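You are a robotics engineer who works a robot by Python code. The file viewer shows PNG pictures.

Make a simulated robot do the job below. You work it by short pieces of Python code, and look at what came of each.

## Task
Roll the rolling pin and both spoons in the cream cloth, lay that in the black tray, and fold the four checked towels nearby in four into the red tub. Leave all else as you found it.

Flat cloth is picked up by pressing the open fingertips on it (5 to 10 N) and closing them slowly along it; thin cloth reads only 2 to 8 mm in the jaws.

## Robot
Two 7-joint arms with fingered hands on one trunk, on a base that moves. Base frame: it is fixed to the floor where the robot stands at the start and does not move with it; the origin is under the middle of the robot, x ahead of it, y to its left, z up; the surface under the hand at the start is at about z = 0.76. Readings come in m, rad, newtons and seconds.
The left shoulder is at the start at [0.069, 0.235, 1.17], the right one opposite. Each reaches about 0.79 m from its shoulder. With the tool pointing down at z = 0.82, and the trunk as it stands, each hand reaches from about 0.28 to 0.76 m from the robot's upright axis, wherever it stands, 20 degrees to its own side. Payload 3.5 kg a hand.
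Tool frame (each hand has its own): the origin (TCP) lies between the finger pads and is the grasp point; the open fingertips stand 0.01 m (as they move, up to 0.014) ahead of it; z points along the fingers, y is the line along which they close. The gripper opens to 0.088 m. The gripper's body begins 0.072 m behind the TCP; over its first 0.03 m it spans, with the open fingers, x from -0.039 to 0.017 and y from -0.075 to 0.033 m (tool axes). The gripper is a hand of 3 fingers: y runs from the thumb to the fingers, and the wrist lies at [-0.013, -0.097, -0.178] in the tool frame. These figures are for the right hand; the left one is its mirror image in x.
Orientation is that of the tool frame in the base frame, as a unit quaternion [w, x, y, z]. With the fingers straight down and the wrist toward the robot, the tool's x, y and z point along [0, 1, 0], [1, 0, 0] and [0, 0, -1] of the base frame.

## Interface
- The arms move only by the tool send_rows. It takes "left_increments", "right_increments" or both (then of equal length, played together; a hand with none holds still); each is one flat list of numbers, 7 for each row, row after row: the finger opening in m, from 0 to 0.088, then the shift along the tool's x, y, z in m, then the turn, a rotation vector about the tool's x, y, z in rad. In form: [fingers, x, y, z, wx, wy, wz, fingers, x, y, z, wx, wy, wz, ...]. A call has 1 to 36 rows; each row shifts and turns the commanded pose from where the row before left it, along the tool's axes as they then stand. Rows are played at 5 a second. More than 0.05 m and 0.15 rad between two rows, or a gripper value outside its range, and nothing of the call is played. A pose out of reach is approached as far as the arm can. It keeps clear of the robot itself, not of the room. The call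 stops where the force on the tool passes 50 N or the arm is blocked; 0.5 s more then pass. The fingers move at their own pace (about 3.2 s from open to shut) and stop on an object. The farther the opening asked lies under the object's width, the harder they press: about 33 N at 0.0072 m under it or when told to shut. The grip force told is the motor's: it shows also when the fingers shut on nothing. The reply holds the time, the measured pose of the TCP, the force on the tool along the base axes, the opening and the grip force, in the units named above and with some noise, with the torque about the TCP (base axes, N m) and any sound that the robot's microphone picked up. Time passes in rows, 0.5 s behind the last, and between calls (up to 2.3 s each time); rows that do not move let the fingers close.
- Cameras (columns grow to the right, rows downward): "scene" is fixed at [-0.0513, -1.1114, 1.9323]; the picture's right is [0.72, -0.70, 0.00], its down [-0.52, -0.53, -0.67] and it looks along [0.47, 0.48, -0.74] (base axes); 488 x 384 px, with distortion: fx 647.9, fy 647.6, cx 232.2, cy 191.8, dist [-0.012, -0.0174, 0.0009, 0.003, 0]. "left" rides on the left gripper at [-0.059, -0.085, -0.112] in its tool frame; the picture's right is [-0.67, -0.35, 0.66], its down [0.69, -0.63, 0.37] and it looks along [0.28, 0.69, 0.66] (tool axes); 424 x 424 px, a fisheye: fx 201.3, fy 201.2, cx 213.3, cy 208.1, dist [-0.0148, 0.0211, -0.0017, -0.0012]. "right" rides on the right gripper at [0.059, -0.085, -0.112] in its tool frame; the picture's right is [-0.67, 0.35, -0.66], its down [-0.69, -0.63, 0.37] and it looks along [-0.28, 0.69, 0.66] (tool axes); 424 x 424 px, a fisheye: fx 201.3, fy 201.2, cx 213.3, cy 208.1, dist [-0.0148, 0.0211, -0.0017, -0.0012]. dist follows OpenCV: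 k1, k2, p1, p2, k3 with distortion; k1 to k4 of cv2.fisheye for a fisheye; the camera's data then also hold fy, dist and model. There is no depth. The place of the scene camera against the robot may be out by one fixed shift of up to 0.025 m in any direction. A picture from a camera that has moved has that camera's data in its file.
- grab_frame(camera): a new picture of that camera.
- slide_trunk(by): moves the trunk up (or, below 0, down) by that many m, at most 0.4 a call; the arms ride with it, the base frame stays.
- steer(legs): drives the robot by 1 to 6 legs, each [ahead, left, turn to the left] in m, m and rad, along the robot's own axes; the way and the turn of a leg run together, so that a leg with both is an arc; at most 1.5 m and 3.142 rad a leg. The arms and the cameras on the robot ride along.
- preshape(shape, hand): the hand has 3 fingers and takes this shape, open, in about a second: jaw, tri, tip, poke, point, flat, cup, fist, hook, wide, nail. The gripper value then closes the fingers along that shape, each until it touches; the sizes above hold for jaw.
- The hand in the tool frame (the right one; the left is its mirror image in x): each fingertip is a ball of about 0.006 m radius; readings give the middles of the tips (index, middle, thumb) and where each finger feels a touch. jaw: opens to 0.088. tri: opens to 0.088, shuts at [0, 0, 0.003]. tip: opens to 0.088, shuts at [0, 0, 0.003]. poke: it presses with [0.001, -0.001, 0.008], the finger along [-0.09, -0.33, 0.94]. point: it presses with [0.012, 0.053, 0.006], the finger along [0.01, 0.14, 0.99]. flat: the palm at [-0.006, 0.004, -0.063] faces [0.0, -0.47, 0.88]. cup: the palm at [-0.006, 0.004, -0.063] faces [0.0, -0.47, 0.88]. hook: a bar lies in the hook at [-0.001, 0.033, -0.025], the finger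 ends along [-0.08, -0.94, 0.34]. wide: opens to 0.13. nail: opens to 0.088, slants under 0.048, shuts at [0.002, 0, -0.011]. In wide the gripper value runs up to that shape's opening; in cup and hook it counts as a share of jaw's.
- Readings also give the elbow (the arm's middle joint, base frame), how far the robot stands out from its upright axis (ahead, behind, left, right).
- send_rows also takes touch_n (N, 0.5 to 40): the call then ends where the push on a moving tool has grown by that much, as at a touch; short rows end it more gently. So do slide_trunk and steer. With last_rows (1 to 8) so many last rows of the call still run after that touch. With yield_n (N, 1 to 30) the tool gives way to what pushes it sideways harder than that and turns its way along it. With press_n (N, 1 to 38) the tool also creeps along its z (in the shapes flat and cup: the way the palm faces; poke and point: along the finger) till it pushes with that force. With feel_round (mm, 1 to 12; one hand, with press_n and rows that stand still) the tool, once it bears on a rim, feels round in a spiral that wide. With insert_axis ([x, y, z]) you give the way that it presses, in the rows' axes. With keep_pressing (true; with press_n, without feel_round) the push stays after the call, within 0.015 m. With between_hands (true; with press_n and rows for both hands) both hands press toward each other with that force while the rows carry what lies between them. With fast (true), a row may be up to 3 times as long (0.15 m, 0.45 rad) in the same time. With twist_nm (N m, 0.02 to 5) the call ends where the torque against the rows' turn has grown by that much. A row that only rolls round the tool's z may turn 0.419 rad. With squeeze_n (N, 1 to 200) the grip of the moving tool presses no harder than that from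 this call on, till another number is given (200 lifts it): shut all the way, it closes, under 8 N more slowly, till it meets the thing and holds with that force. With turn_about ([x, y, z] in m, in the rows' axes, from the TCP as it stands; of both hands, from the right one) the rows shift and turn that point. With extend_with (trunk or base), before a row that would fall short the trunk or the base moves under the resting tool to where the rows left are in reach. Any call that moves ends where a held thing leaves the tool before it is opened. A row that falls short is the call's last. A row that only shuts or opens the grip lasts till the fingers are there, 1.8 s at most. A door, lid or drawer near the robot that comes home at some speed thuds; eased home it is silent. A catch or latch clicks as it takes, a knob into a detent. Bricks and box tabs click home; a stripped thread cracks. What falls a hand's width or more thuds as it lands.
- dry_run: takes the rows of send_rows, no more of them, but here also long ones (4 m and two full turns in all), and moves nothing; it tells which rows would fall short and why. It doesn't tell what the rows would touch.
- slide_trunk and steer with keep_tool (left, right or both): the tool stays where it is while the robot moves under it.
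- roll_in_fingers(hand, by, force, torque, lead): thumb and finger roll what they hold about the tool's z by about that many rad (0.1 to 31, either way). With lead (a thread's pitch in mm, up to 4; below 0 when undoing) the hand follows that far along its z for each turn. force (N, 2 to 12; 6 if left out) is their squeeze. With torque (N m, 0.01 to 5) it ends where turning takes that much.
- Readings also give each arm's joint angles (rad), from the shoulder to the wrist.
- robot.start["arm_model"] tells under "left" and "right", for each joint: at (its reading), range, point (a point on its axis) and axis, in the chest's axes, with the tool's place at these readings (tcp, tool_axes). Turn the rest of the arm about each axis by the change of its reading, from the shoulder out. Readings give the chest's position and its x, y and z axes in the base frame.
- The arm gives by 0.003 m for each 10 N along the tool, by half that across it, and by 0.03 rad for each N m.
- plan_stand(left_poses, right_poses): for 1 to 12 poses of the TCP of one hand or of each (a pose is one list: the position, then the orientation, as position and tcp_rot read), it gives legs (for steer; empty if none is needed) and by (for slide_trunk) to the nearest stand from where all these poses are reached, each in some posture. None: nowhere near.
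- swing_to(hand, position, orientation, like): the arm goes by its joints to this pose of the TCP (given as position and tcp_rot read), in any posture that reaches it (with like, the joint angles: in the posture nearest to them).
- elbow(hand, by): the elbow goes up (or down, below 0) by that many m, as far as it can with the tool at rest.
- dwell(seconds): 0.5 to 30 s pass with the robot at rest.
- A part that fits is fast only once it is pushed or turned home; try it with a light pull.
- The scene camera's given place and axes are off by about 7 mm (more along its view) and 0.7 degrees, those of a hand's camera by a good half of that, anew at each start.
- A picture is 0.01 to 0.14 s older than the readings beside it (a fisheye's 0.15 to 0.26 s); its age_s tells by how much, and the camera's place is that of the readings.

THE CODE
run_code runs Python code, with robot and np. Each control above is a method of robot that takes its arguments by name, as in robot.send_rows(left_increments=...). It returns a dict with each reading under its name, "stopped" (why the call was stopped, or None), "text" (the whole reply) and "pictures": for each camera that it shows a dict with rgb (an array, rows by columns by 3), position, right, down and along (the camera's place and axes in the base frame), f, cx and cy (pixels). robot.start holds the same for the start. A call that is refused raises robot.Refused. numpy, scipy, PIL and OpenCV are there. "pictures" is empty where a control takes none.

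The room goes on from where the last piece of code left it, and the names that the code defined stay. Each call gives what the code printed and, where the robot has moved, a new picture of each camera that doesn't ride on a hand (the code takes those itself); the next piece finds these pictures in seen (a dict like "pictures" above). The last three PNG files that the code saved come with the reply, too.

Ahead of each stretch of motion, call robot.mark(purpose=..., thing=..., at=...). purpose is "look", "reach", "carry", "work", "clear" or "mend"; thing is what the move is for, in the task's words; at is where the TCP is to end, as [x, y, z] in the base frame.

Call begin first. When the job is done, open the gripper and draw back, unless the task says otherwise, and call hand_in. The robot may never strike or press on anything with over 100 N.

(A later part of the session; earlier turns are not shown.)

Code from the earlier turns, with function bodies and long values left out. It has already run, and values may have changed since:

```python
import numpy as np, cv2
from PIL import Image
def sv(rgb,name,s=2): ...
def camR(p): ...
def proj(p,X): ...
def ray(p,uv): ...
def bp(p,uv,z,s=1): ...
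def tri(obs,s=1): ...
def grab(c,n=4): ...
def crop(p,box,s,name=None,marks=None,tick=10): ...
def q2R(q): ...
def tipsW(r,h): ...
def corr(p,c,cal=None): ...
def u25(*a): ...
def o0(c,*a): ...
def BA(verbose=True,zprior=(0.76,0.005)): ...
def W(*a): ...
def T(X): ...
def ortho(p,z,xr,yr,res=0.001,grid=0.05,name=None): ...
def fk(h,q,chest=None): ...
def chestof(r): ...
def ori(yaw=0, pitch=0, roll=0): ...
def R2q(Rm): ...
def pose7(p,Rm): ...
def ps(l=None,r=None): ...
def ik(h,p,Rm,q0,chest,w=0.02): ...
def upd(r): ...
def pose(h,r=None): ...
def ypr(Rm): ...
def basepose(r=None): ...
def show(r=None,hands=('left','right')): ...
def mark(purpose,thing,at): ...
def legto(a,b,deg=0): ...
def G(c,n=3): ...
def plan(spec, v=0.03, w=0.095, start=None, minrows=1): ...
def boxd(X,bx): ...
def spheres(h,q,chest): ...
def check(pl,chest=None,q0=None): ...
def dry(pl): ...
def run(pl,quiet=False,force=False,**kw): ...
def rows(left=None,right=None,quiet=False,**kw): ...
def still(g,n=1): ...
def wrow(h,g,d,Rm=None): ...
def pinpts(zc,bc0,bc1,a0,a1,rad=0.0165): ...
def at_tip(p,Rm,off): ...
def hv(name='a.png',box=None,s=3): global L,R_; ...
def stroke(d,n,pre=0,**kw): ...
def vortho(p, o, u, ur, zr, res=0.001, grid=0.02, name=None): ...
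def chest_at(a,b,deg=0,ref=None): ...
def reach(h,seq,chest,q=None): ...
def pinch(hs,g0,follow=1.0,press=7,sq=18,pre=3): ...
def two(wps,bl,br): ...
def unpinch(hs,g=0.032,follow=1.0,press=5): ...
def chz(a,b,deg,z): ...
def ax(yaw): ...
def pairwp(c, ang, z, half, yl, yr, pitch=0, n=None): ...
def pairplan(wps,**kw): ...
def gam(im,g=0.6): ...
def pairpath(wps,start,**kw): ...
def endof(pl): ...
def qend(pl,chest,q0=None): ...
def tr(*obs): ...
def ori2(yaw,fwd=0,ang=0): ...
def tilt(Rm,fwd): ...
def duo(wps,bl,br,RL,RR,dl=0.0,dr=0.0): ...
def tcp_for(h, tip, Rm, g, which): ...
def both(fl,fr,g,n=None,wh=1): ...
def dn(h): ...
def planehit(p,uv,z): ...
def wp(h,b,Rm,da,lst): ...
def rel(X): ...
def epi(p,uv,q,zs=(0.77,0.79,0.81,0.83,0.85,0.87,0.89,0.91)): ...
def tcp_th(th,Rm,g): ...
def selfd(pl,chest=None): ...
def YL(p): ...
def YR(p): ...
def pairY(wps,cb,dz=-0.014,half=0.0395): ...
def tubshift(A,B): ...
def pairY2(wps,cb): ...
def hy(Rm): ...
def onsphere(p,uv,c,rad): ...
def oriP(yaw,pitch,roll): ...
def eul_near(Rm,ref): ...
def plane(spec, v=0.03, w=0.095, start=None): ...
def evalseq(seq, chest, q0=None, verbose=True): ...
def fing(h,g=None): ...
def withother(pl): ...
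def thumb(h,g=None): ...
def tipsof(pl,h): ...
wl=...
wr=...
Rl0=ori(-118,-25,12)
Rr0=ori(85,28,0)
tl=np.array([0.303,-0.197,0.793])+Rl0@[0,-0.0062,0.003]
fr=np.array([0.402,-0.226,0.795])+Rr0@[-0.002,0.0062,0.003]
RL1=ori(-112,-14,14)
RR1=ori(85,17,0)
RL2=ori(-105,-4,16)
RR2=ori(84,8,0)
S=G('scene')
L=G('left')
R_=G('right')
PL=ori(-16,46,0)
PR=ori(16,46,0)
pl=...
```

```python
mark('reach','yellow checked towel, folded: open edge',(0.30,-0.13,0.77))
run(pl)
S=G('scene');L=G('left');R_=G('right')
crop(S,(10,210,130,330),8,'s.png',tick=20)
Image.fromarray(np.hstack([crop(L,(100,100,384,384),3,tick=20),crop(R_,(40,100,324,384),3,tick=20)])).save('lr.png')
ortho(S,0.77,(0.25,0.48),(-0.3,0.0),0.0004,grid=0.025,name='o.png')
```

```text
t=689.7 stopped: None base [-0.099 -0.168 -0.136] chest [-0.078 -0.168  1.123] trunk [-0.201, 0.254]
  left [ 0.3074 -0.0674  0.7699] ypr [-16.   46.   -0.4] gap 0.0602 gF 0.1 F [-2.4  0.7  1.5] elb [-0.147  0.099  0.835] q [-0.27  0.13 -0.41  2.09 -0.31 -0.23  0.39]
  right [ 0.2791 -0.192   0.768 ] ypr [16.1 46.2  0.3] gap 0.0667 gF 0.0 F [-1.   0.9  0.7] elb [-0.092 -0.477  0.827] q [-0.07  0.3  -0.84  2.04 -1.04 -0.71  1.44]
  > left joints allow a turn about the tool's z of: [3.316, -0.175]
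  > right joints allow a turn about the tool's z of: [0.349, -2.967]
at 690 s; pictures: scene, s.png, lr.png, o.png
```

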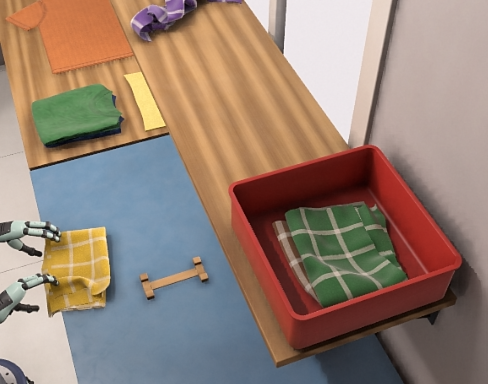

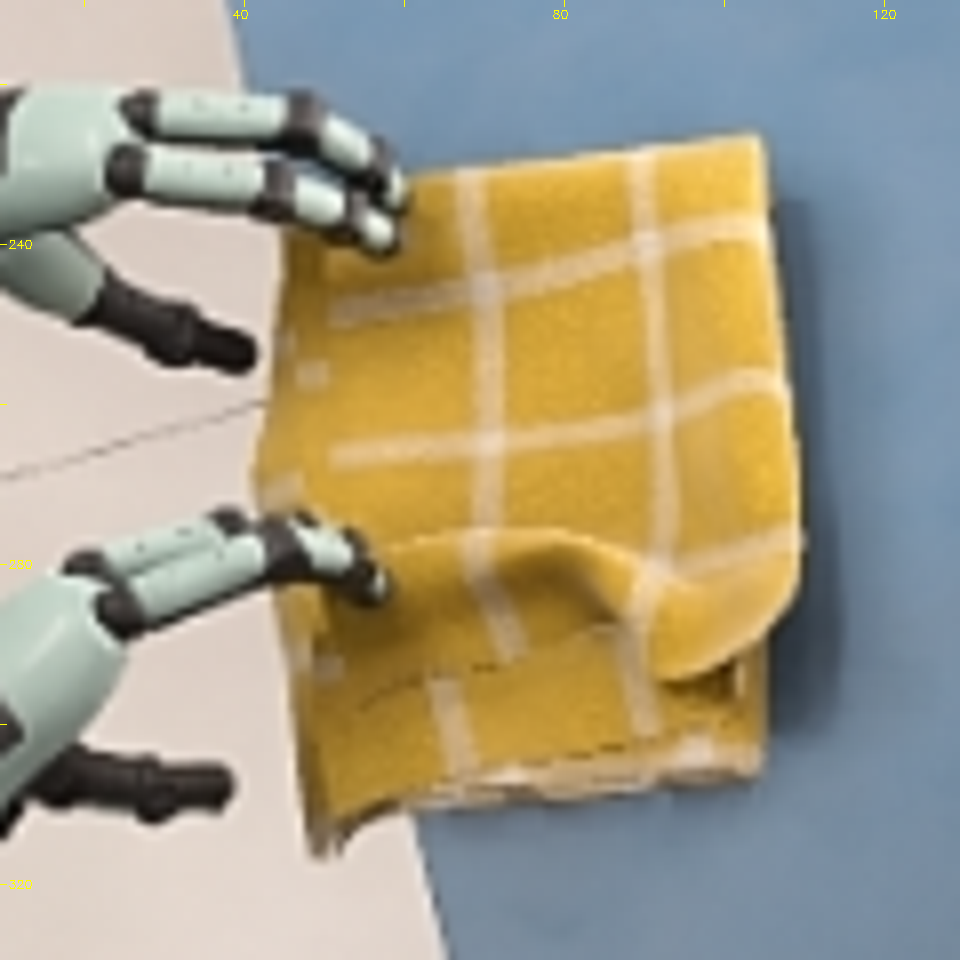

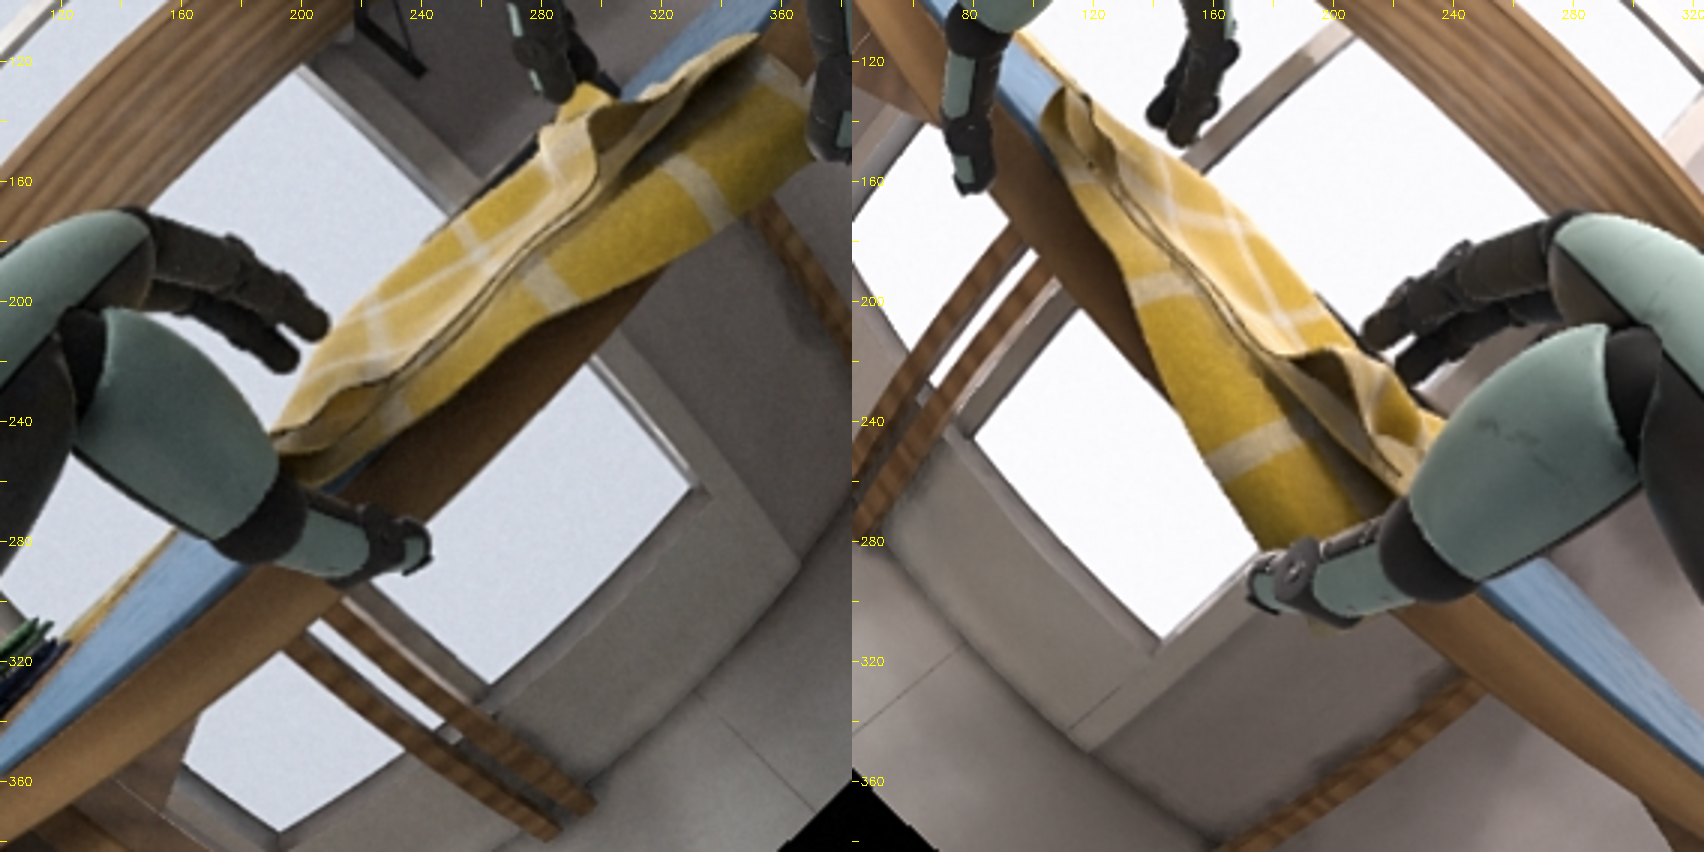

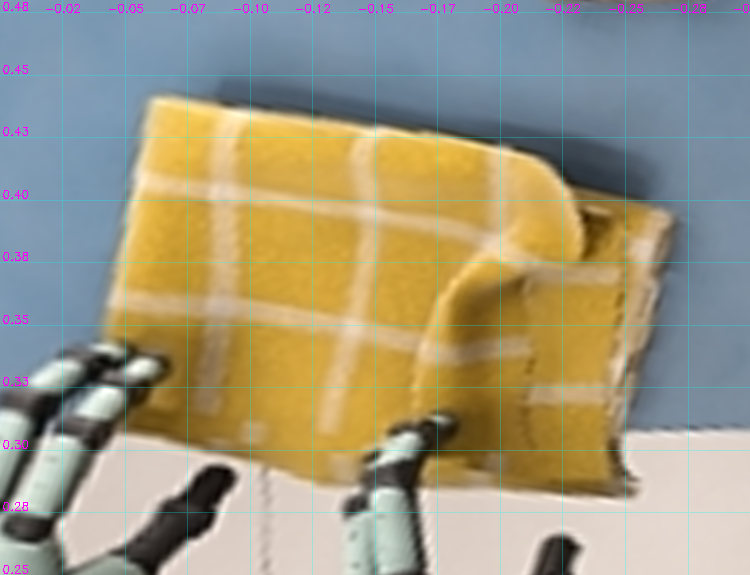

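```python
pl=plan({'left':[(tcp_for('left',(0.337,-0.075,0.778),PL,0.062,1),PL,0.062,2)],'right':[(tcp_for('right',(0.319,-0.183,0.778),PR,0.075,1),PR,0.075,2)]},v=0.03)
run(pl,quiet=True)
r=rows(left=still(0.062,3)+[wrow('left',0.062,(-0.0055,0.0005,0))]*5,right=still(0.075,8),press_n=4.5,insert_axis=[float(x) for x in dn('left')])
print(fing('left'),fing('right'),thumb('left'),thumb('right'))
S=G('scene');L=G('left');R_=G('right')
crop(S,(10,210,130,330),8,'s.png',tick=20)
Image.fromarray(np.hstack([crop(L,(100,100,384,384),3,tick=20),crop(R_,(40,100,324,384),3,tick=20)])).save('lr.png')
ortho(S,0.77,(0.25,0.48),(-0.3,0.0),0.0004,grid=0.025,name='o.png')
```

```text
t=692.7 stopped: None base [-0.099 -0.168 -0.136] chest [-0.078 -0.168  1.123] trunk [-0.201, 0.254]
  left [ 0.2813 -0.0669  0.7483] ypr [-16.1  46.1   0.2] gap 0.0602 gF 0.1 F [0.5 0.2 0.8] elb [-0.174  0.085  0.846] q [-0.36  0.09 -0.41  2.05 -0.38 -0.09  0.34]
  right [ 0.2867 -0.1903  0.7404] ypr [16.  46.2 -0.1] gap 0.0759 gF 0.0 F [0.3 0.7 2.6] elb [-0.088 -0.469  0.825] q [-0.05  0.27 -0.83  1.92 -1.17 -0.67  1.57]
  > left joints allow a turn about the tool's z of: [3.316, -0.175]
  > right joints allow a turn about the tool's z of: [0.349, -2.967]
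[ 0.3088 -0.0727  0.773 ] [ 0.3184 -0.1833  0.7699] [ 0.2586 -0.0603  0.7194] [ 0.2597 -0.198   0.7068]
at 693 s; pictures: scene, s.png, lr.png, o.png
```

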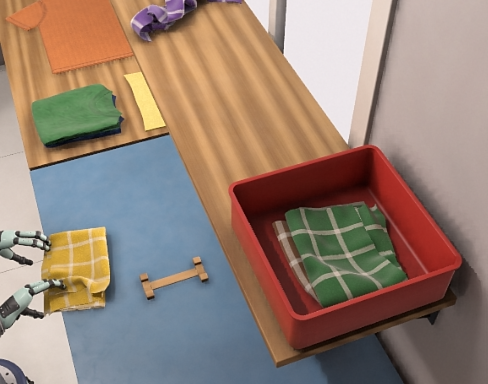

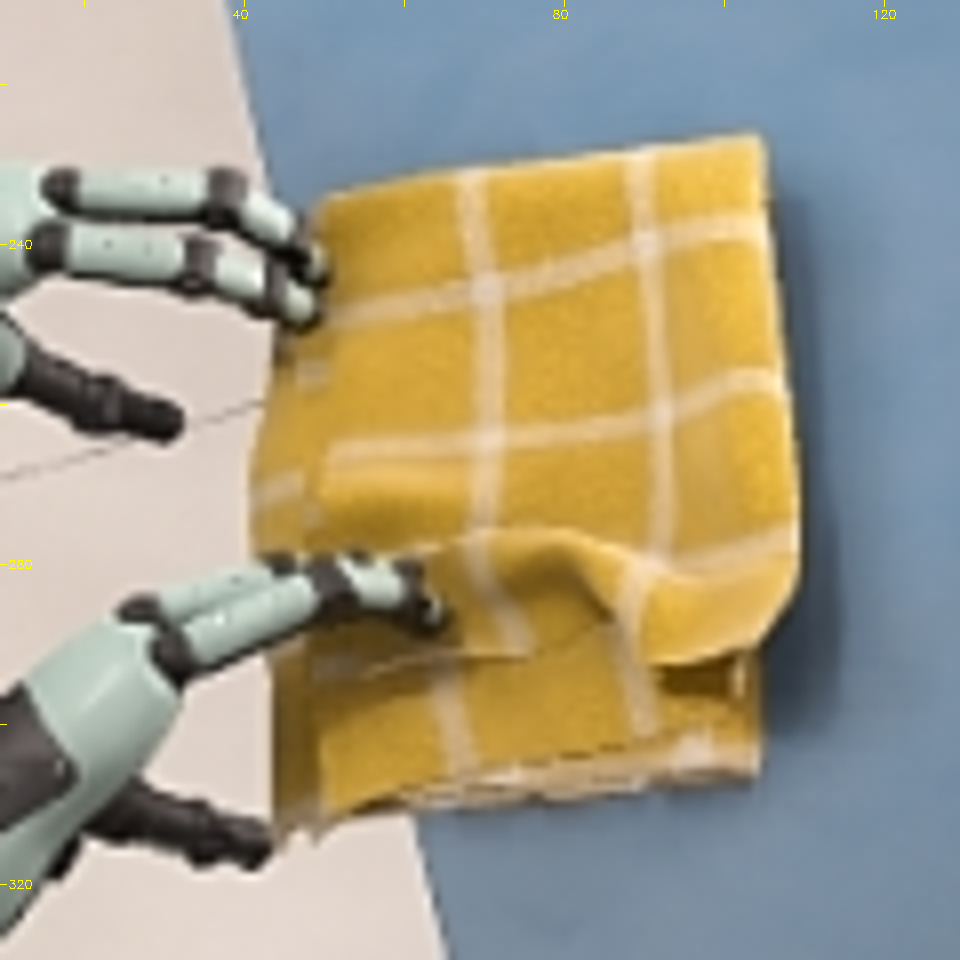

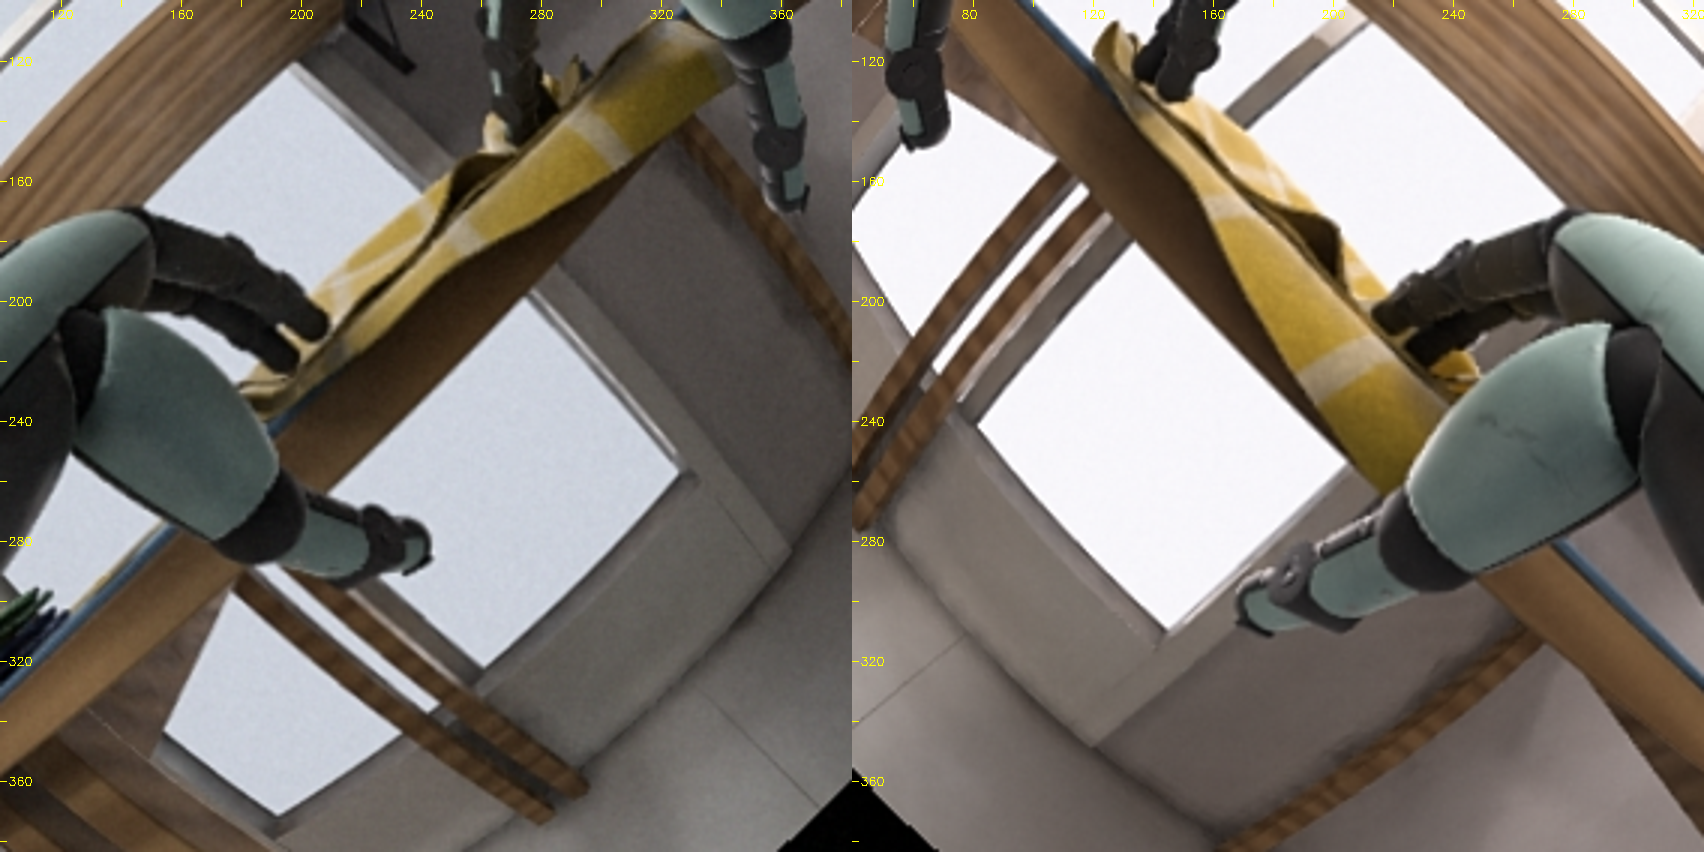

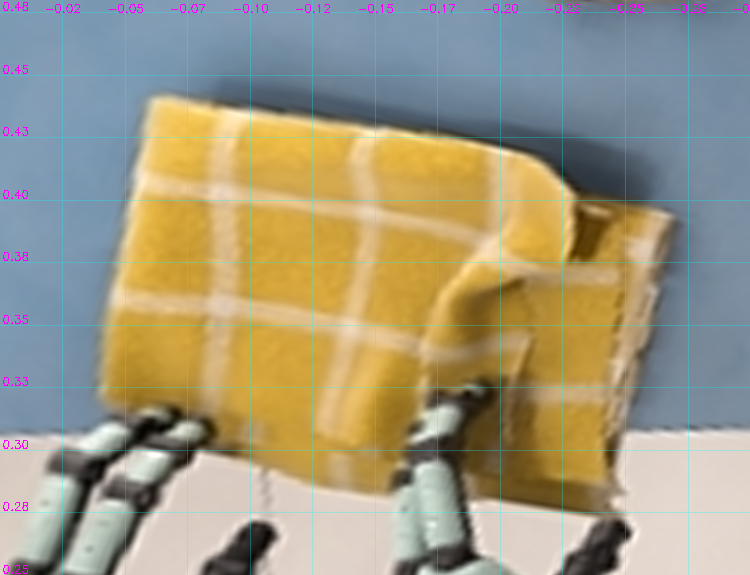

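```python
g=0.062
pl=plan({'left':[(tcp_for('left',(0.325,-0.074,0.783),PL,g,1),PL,g,2),(tcp_for('left',(0.338,-0.074,0.776),PL,g,1),PL,g,1),(tcp_for('left',(0.338,-0.074,0.7675),PL,g,1),PL,g,2)]},v=0.03)
mark('mend','yellow checked towel, folded: drawn over the table edge',(0.285,-0.067,0.745))
run(pl)
```

```text
t=694.2 stopped: None base [-0.099 -0.168 -0.136] chest [-0.079 -0.168  1.123] trunk [-0.201, 0.253]
  left [ 0.3104 -0.068   0.7444] ypr [-16.1  46.3   0.2] gap 0.061 gF 0.2 F [-1.   0.2  3.3] elb [-0.146  0.086  0.834] q [-0.27  0.09 -0.38  1.98 -0.35 -0.11  0.35]
  > left joints allow a turn about the tool's z of: [3.491, -0.175]
at 694 s; pictures: scene
```

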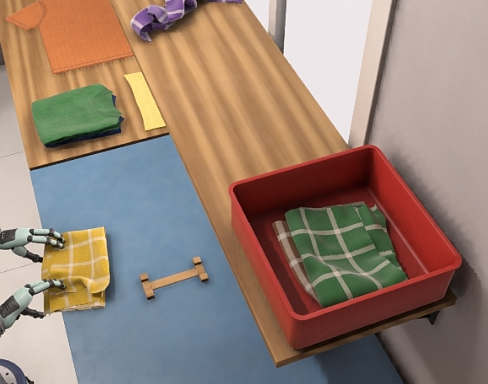

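```python
print(fing('left'))
r=rows(left=[wrow('left',0.062,(-0.005,0.0005,-0.0006))]+[wrow('left',0.062,(-0.005,0.0005,0))]*4)
print(fing('left'),thumb('left'))
S=G('scene');L=G('left');R_=G('right')
crop(S,(10,210,130,330),8,'s.png',tick=20)
Image.fromarray(np.hstack([crop(L,(100,100,384,384),3,tick=20),crop(R_,(40,100,324,384),3,tick=20)])).save('lr.png')
ortho(S,0.77,(0.25,0.48),(-0.3,0.0),0.0004,grid=0.025,name='o.png')
```

```text
[ 0.3377 -0.0738  0.7692]
t=695.7 stopped: None base [-0.099 -0.168 -0.136] chest [-0.079 -0.168  1.123] trunk [-0.201, 0.253]
  left [ 0.2857 -0.0662  0.7448] ypr [-16.1  46.3   0.3] gap 0.0602 gF 0.1 F [1.4 0.5 4.5] elb [-0.17   0.085  0.844] q [-0.35  0.09 -0.4   2.02 -0.38 -0.07  0.33]
  > left joints allow a turn about the tool's z of: [3.491, -0.175]
[ 0.313  -0.072   0.7696] [ 0.2632 -0.0596  0.7158]
at 696 s; pictures: scene, s.png, lr.png, o.png
```

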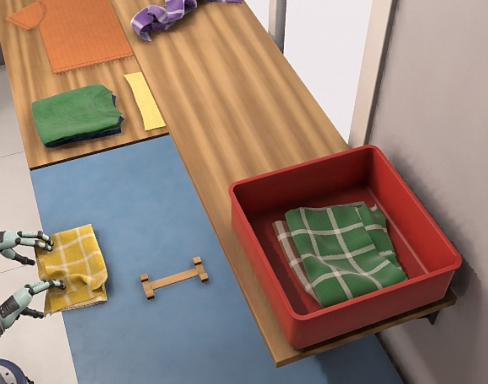

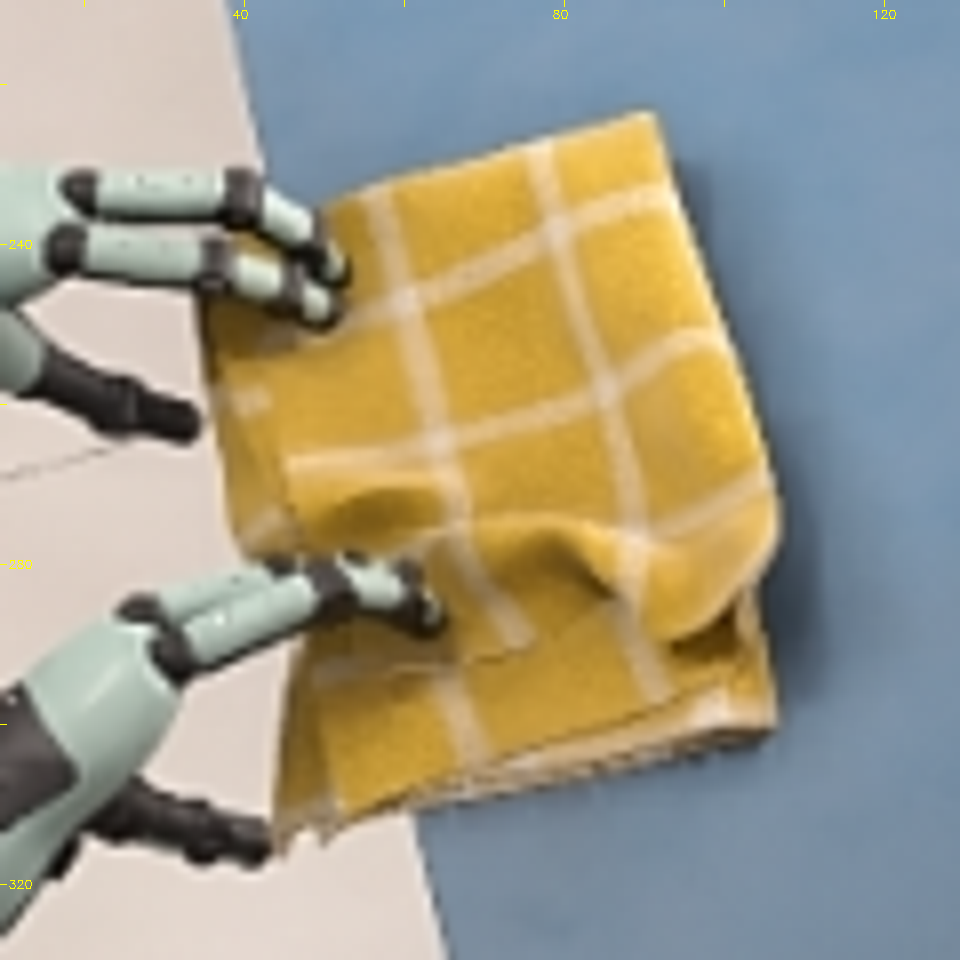

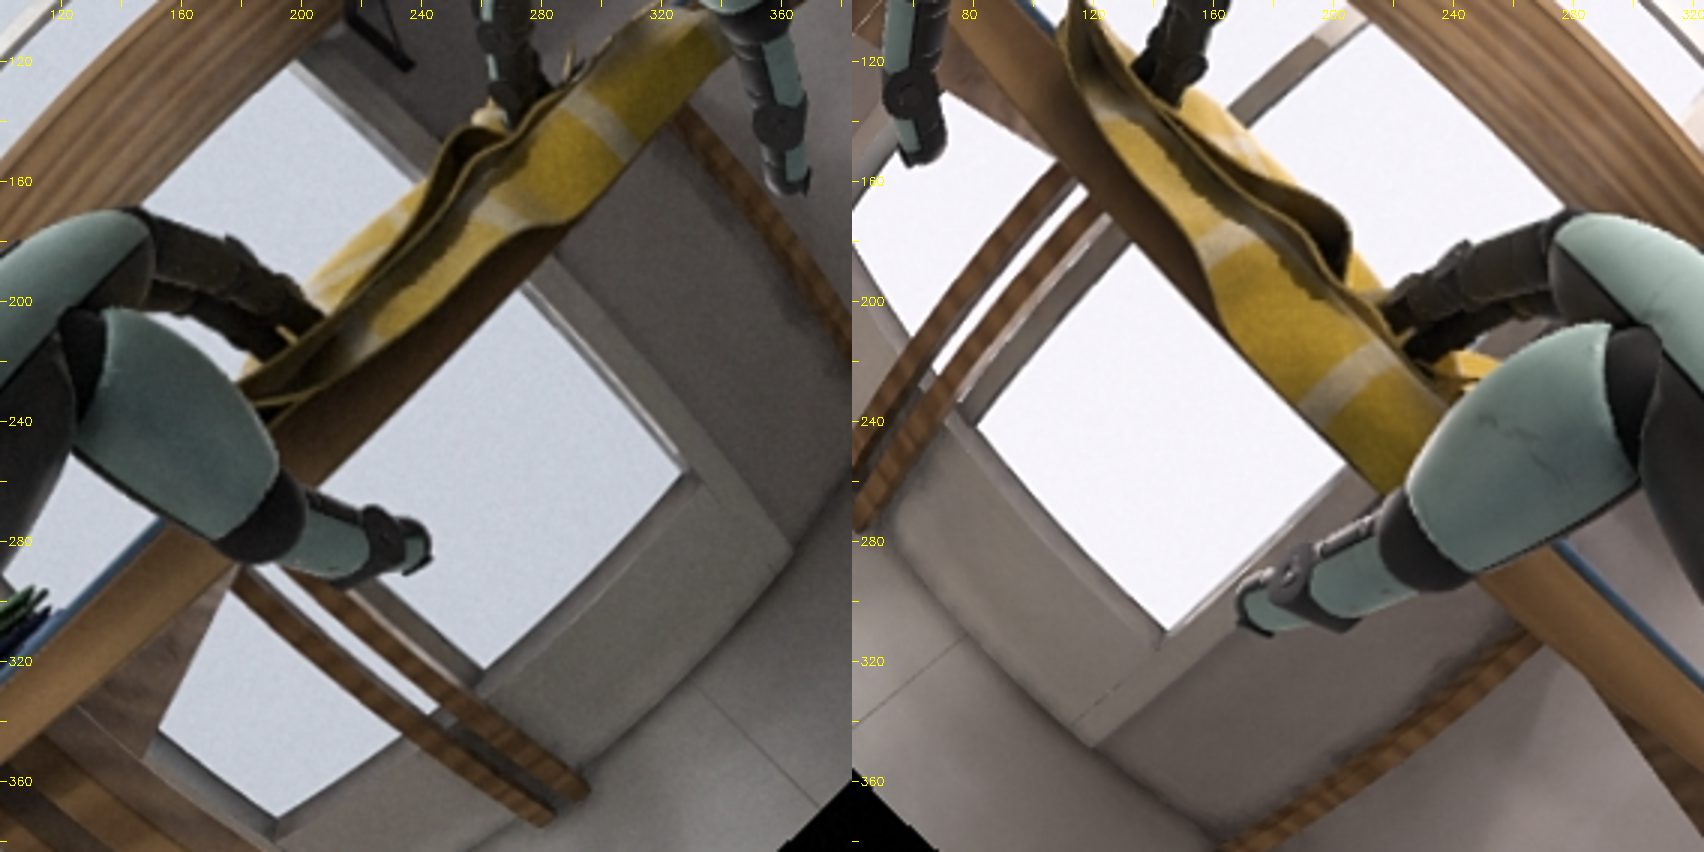

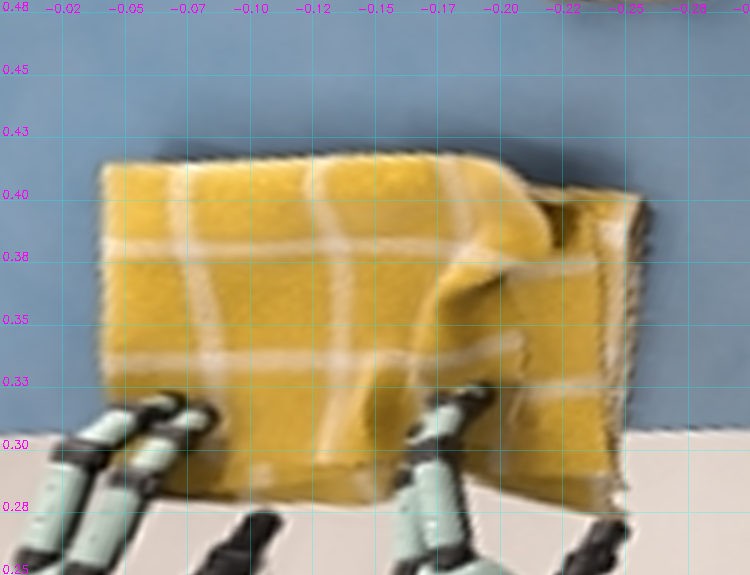

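```python
LP=[((0.276,-0.063,0.722),0.060,2),((0.288,-0.066,0.738),0.052,2),((0.290,-0.068,0.762),0.036,4),((0.297,-0.069,0.777),0.024,2),((0.307,-0.070,0.780),0.012,2),((0.313,-0.070,0.781),0.0,3),((0.313,-0.070,0.781),0.0,2)]
RP=[((0.276,-0.195,0.714),0.070,2),((0.291,-0.192,0.731),0.059,2),((0.293,-0.190,0.762),0.037,4),((0.300,-0.189,0.777),0.025,2),((0.310,-0.188,0.780),0.013,2),((0.315,-0.188,0.781),0.0,3),((0.315,-0.188,0.781),0.0,2)]
pl=plan({'left':[(tcp_for('left',t,PL,g,-1),PL,g,n) for t,g,n in LP],'right':[(tcp_for('right',t,PR,g,-1),PR,g,n) for t,g,n in RP]},v=0.03)
selfd(pl)
mark('reach','yellow checked towel, folded: open edge',(0.317,-0.13,0.787))
run(pl,squeeze_n=20)
S=G('scene');L=G('left');R_=G('right')
crop(S,(10,210,130,330),8,'s.png',tick=20)
Image.fromarray(np.hstack([crop(L,(140,130,340,330),4.3,tick=20),crop(R_,(84,130,284,330),4.3,tick=20)])).save('lr.png')
```

```text
[(0.033, 'cam', 'cam', 8), (0.034, 'cam', 'cam', 4), (0.034, 'cam', 'cam', 6)] (0.036, 'cam', 'cam', 16)
t=700.8 stopped: None base [-0.099 -0.168 -0.136] chest [-0.078 -0.168  1.123] trunk [-0.201, 0.253]
  left [ 0.3152 -0.0701  0.7851] ypr [-15.6  45.6  -0.5] gap 0.0024 gF 20.1 F [-1.2  1.1  0.6] elb [-0.138  0.098  0.832] q [-0.24  0.13 -0.42  2.13 -0.26 -0.32  0.39]
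  right [ 0.3171 -0.1873  0.7859] ypr [15.9 45.9 -0.1] gap 0.0 gF 20.0 F [-0.5  2.1  0.6] elb [-0.06  -0.465  0.821] q [ 0.03  0.26 -0.79  2.03 -0.84 -0.74  1.28]
  > left_mean force: [-0.57, 1.48, 0.64]
  > right_mean force: [0.37, 2.03, 0.62]
  > left joints allow a turn about the tool's z of: [3.316, -0.175]
  > right joints allow a turn about the tool's z of: [0.349, -2.793]
at 701 s; pictures: scene, s.png, lr.png
```

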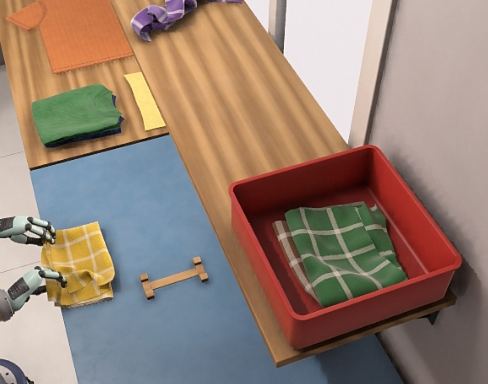

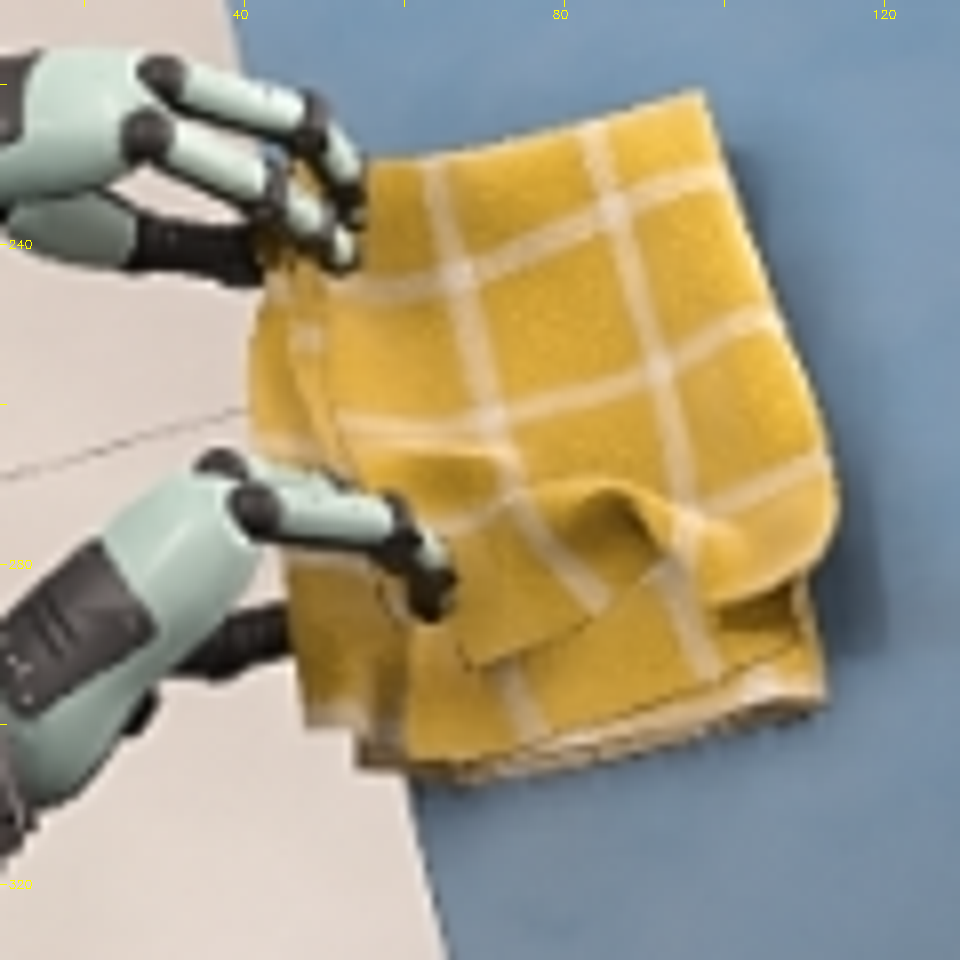

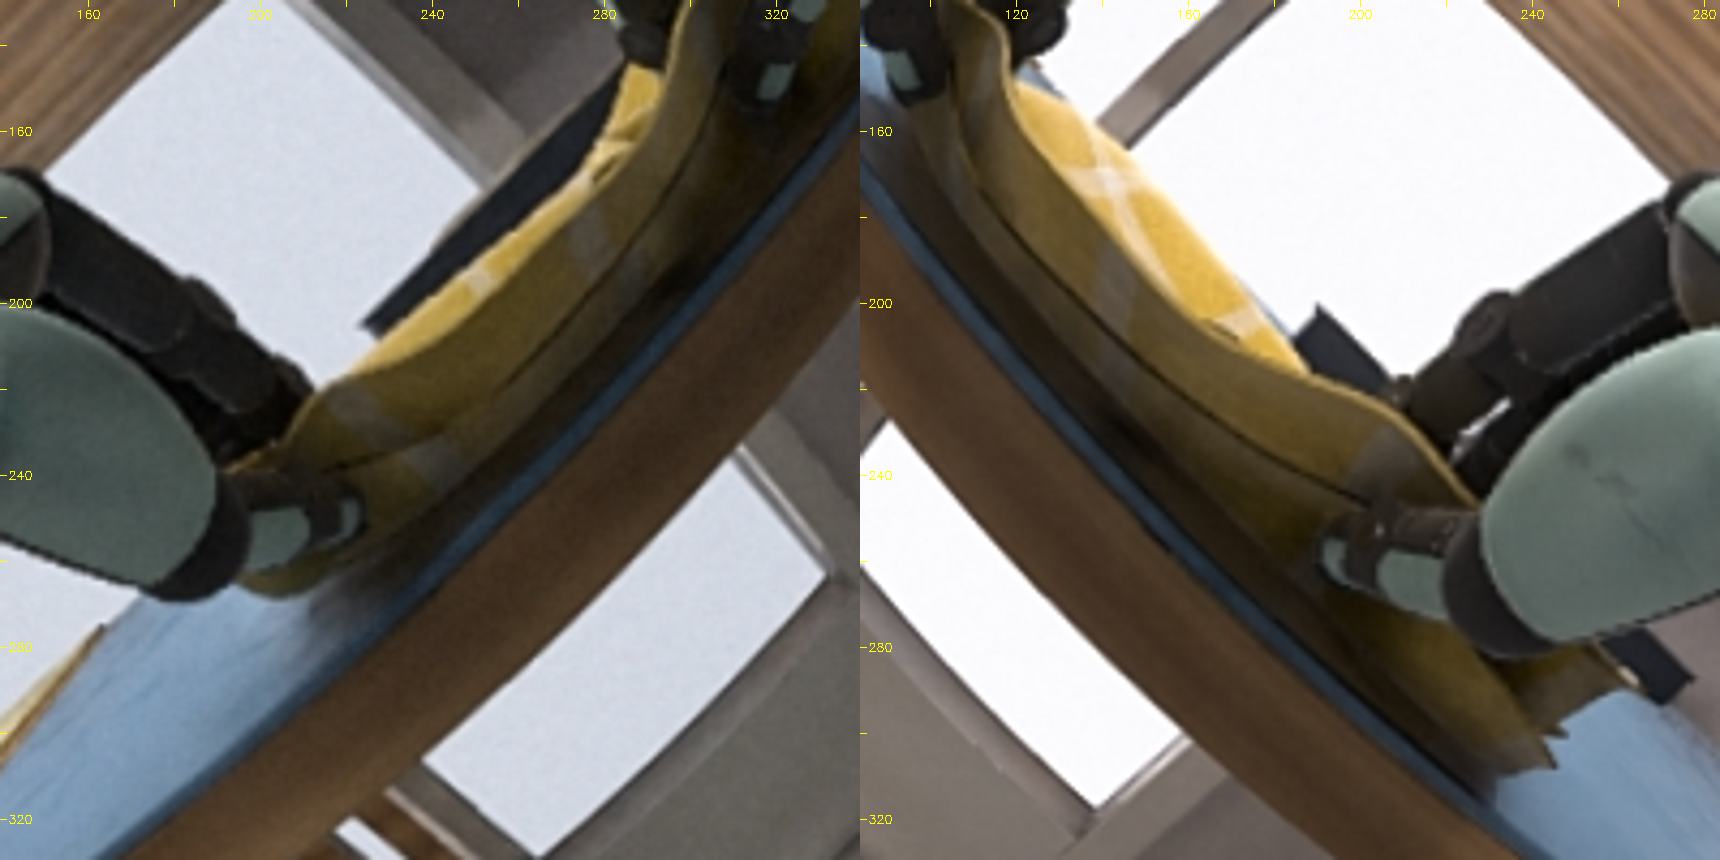

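```python
mark('reach','yellow checked towel, folded: grip taken deeper',(0.335,-0.187,0.787))
RP=[((0.315,-0.188,0.778),0.028,5),((0.326,-0.186,0.777),0.022,2),((0.333,-0.185,0.780),0.0,4),((0.333,-0.185,0.780),0.0,2)]
pl=plan({'right':[(tcp_for('right',t,PR,g,-1),PR,g,n) for t,g,n in RP]},v=0.03)
run(pl,squeeze_n=20)
S=G('scene');L=G('left');R_=G('right')
crop(S,(10,210,130,330),8,'s.png',tick=20)
Image.fromarray(np.hstack([crop(L,(140,130,340,330),4.3,tick=20),crop(R_,(84,130,284,330),4.3,tick=20)])).save('lr.png')
```

```text
t=704.7 stopped: None base [-0.099 -0.168 -0.136] chest [-0.078 -0.168  1.123] trunk [-0.201, 0.253]
  right [ 0.3356 -0.184   0.7865] ypr [15.9 45.9 -0.1] gap 0.0 gF 20.0 F [ 1.5  2.  -0.7] elb [-0.042 -0.462  0.819] q [ 0.09  0.25 -0.78  1.99 -0.79 -0.74  1.27]
  > left_mean force: [-0.55, 1.3, 0.2]
  > right_mean force: [2.27, 1.29, -0.64]
  > right joints allow a turn about the tool's z of: [0.524, -2.793]
at 705 s; pictures: scene, s.png, lr.png
```

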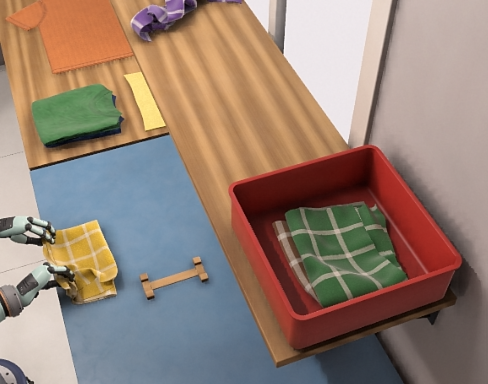

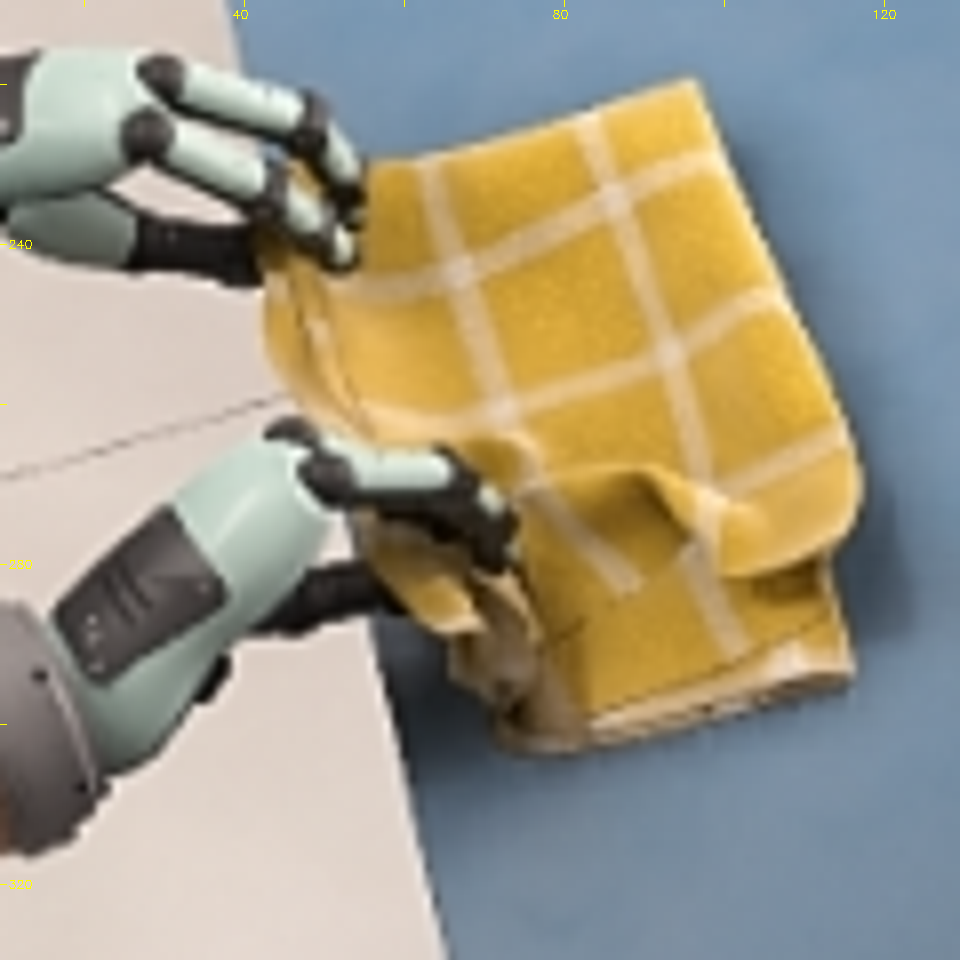

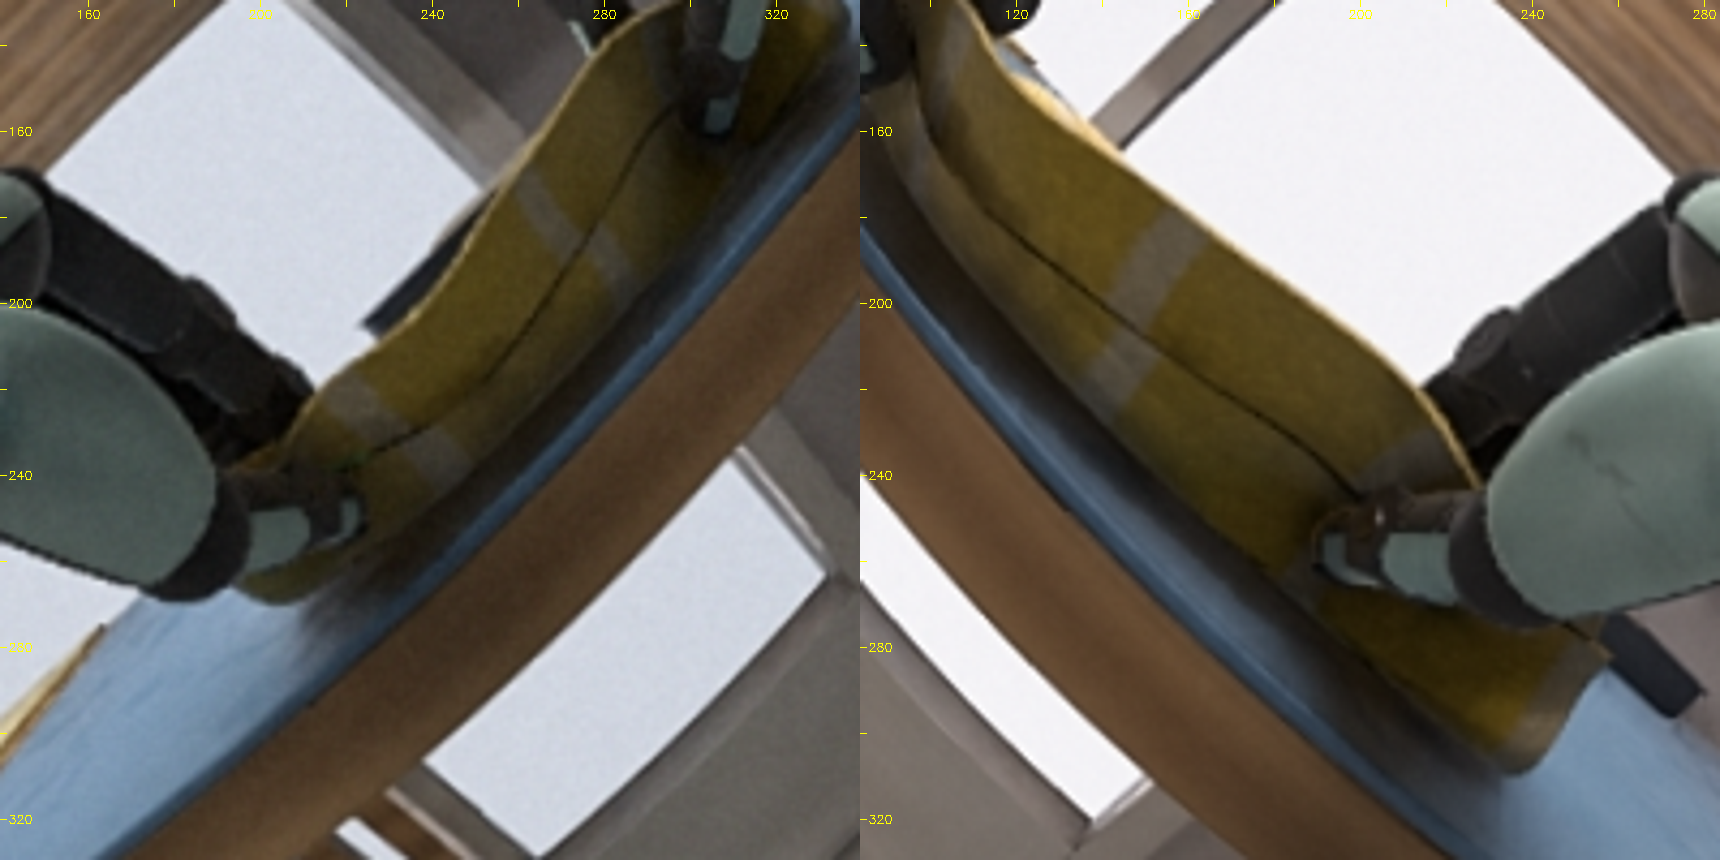

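```python
def pairs(wps,cb,half=0.0595):
    return pairplan([((a,cb),0,z,half,-16,16,t) for a,z,t in wps],v=0.025)
cb0=-0.127
pl=plan({'left':[((0.335,-0.069,0.82),ori(-16,36,0),0),((0.362,-0.068,0.87),tilt(ori(-16),20),0),((0.37,-0.0675,0.94),tilt(ori(-16),13),0)],
         'right':[((0.346,-0.185,0.82),ori(16,36,0),0),((0.365,-0.186,0.87),tilt(ori(16),20),0),((0.37,-0.1865,0.94),tilt(ori(16),13),0)]},v=0.022)
selfd(pl)
mark('carry','yellow checked towel, folded, to the red tub',(0.37,-0.127,0.94))
run(pl)
S=G('scene');L=G('left');R_=G('right')
crop(S,(10,170,170,330),6,'s.png',tick=20)
Image.fromarray(np.hstack([crop(L,(120,100,400,380),3,tick=20),crop(R_,(24,100,304,380),3,tick=20)])).save('lr.png')
```

```text
[(0.007, 'cam', 'cam', 6), (0.007, 'cam', 'cam', 8), (0.018, 'cam', 'cam', 4)] (0.007, 'cam', 'cam', 8)
t=707.1 stopped: None base [-0.099 -0.168 -0.136] chest [-0.076 -0.168  1.123] trunk [-0.201, 0.253]
  left [ 0.3704 -0.0682  0.9399] ypr [-16.5  12.6   3.6] gap 0.0019 gF 20.0 F [ 0.5 -1.3 -1.8] elb [0.126 0.088 0.858] q [ 0.62  0.15 -0.28  2.33  0.92 -2.33  1.1 ]
  right [ 0.3699 -0.1858  0.9406] ypr [16.5 12.7 -3.6] gap 0.0 gF 19.7 F [ 3.4  0.3 -1.2] elb [ 0.141 -0.373  0.869] q [ 0.72  0.02 -0.48  2.18  0.74 -2.32  1.21]
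  > left joints allow a turn about the tool's z of: [4.363, -0.873]
  > right joints allow a turn about the tool's z of: [0.524, -4.363]
at 707 s; pictures: scene, s.png, lr.png
```

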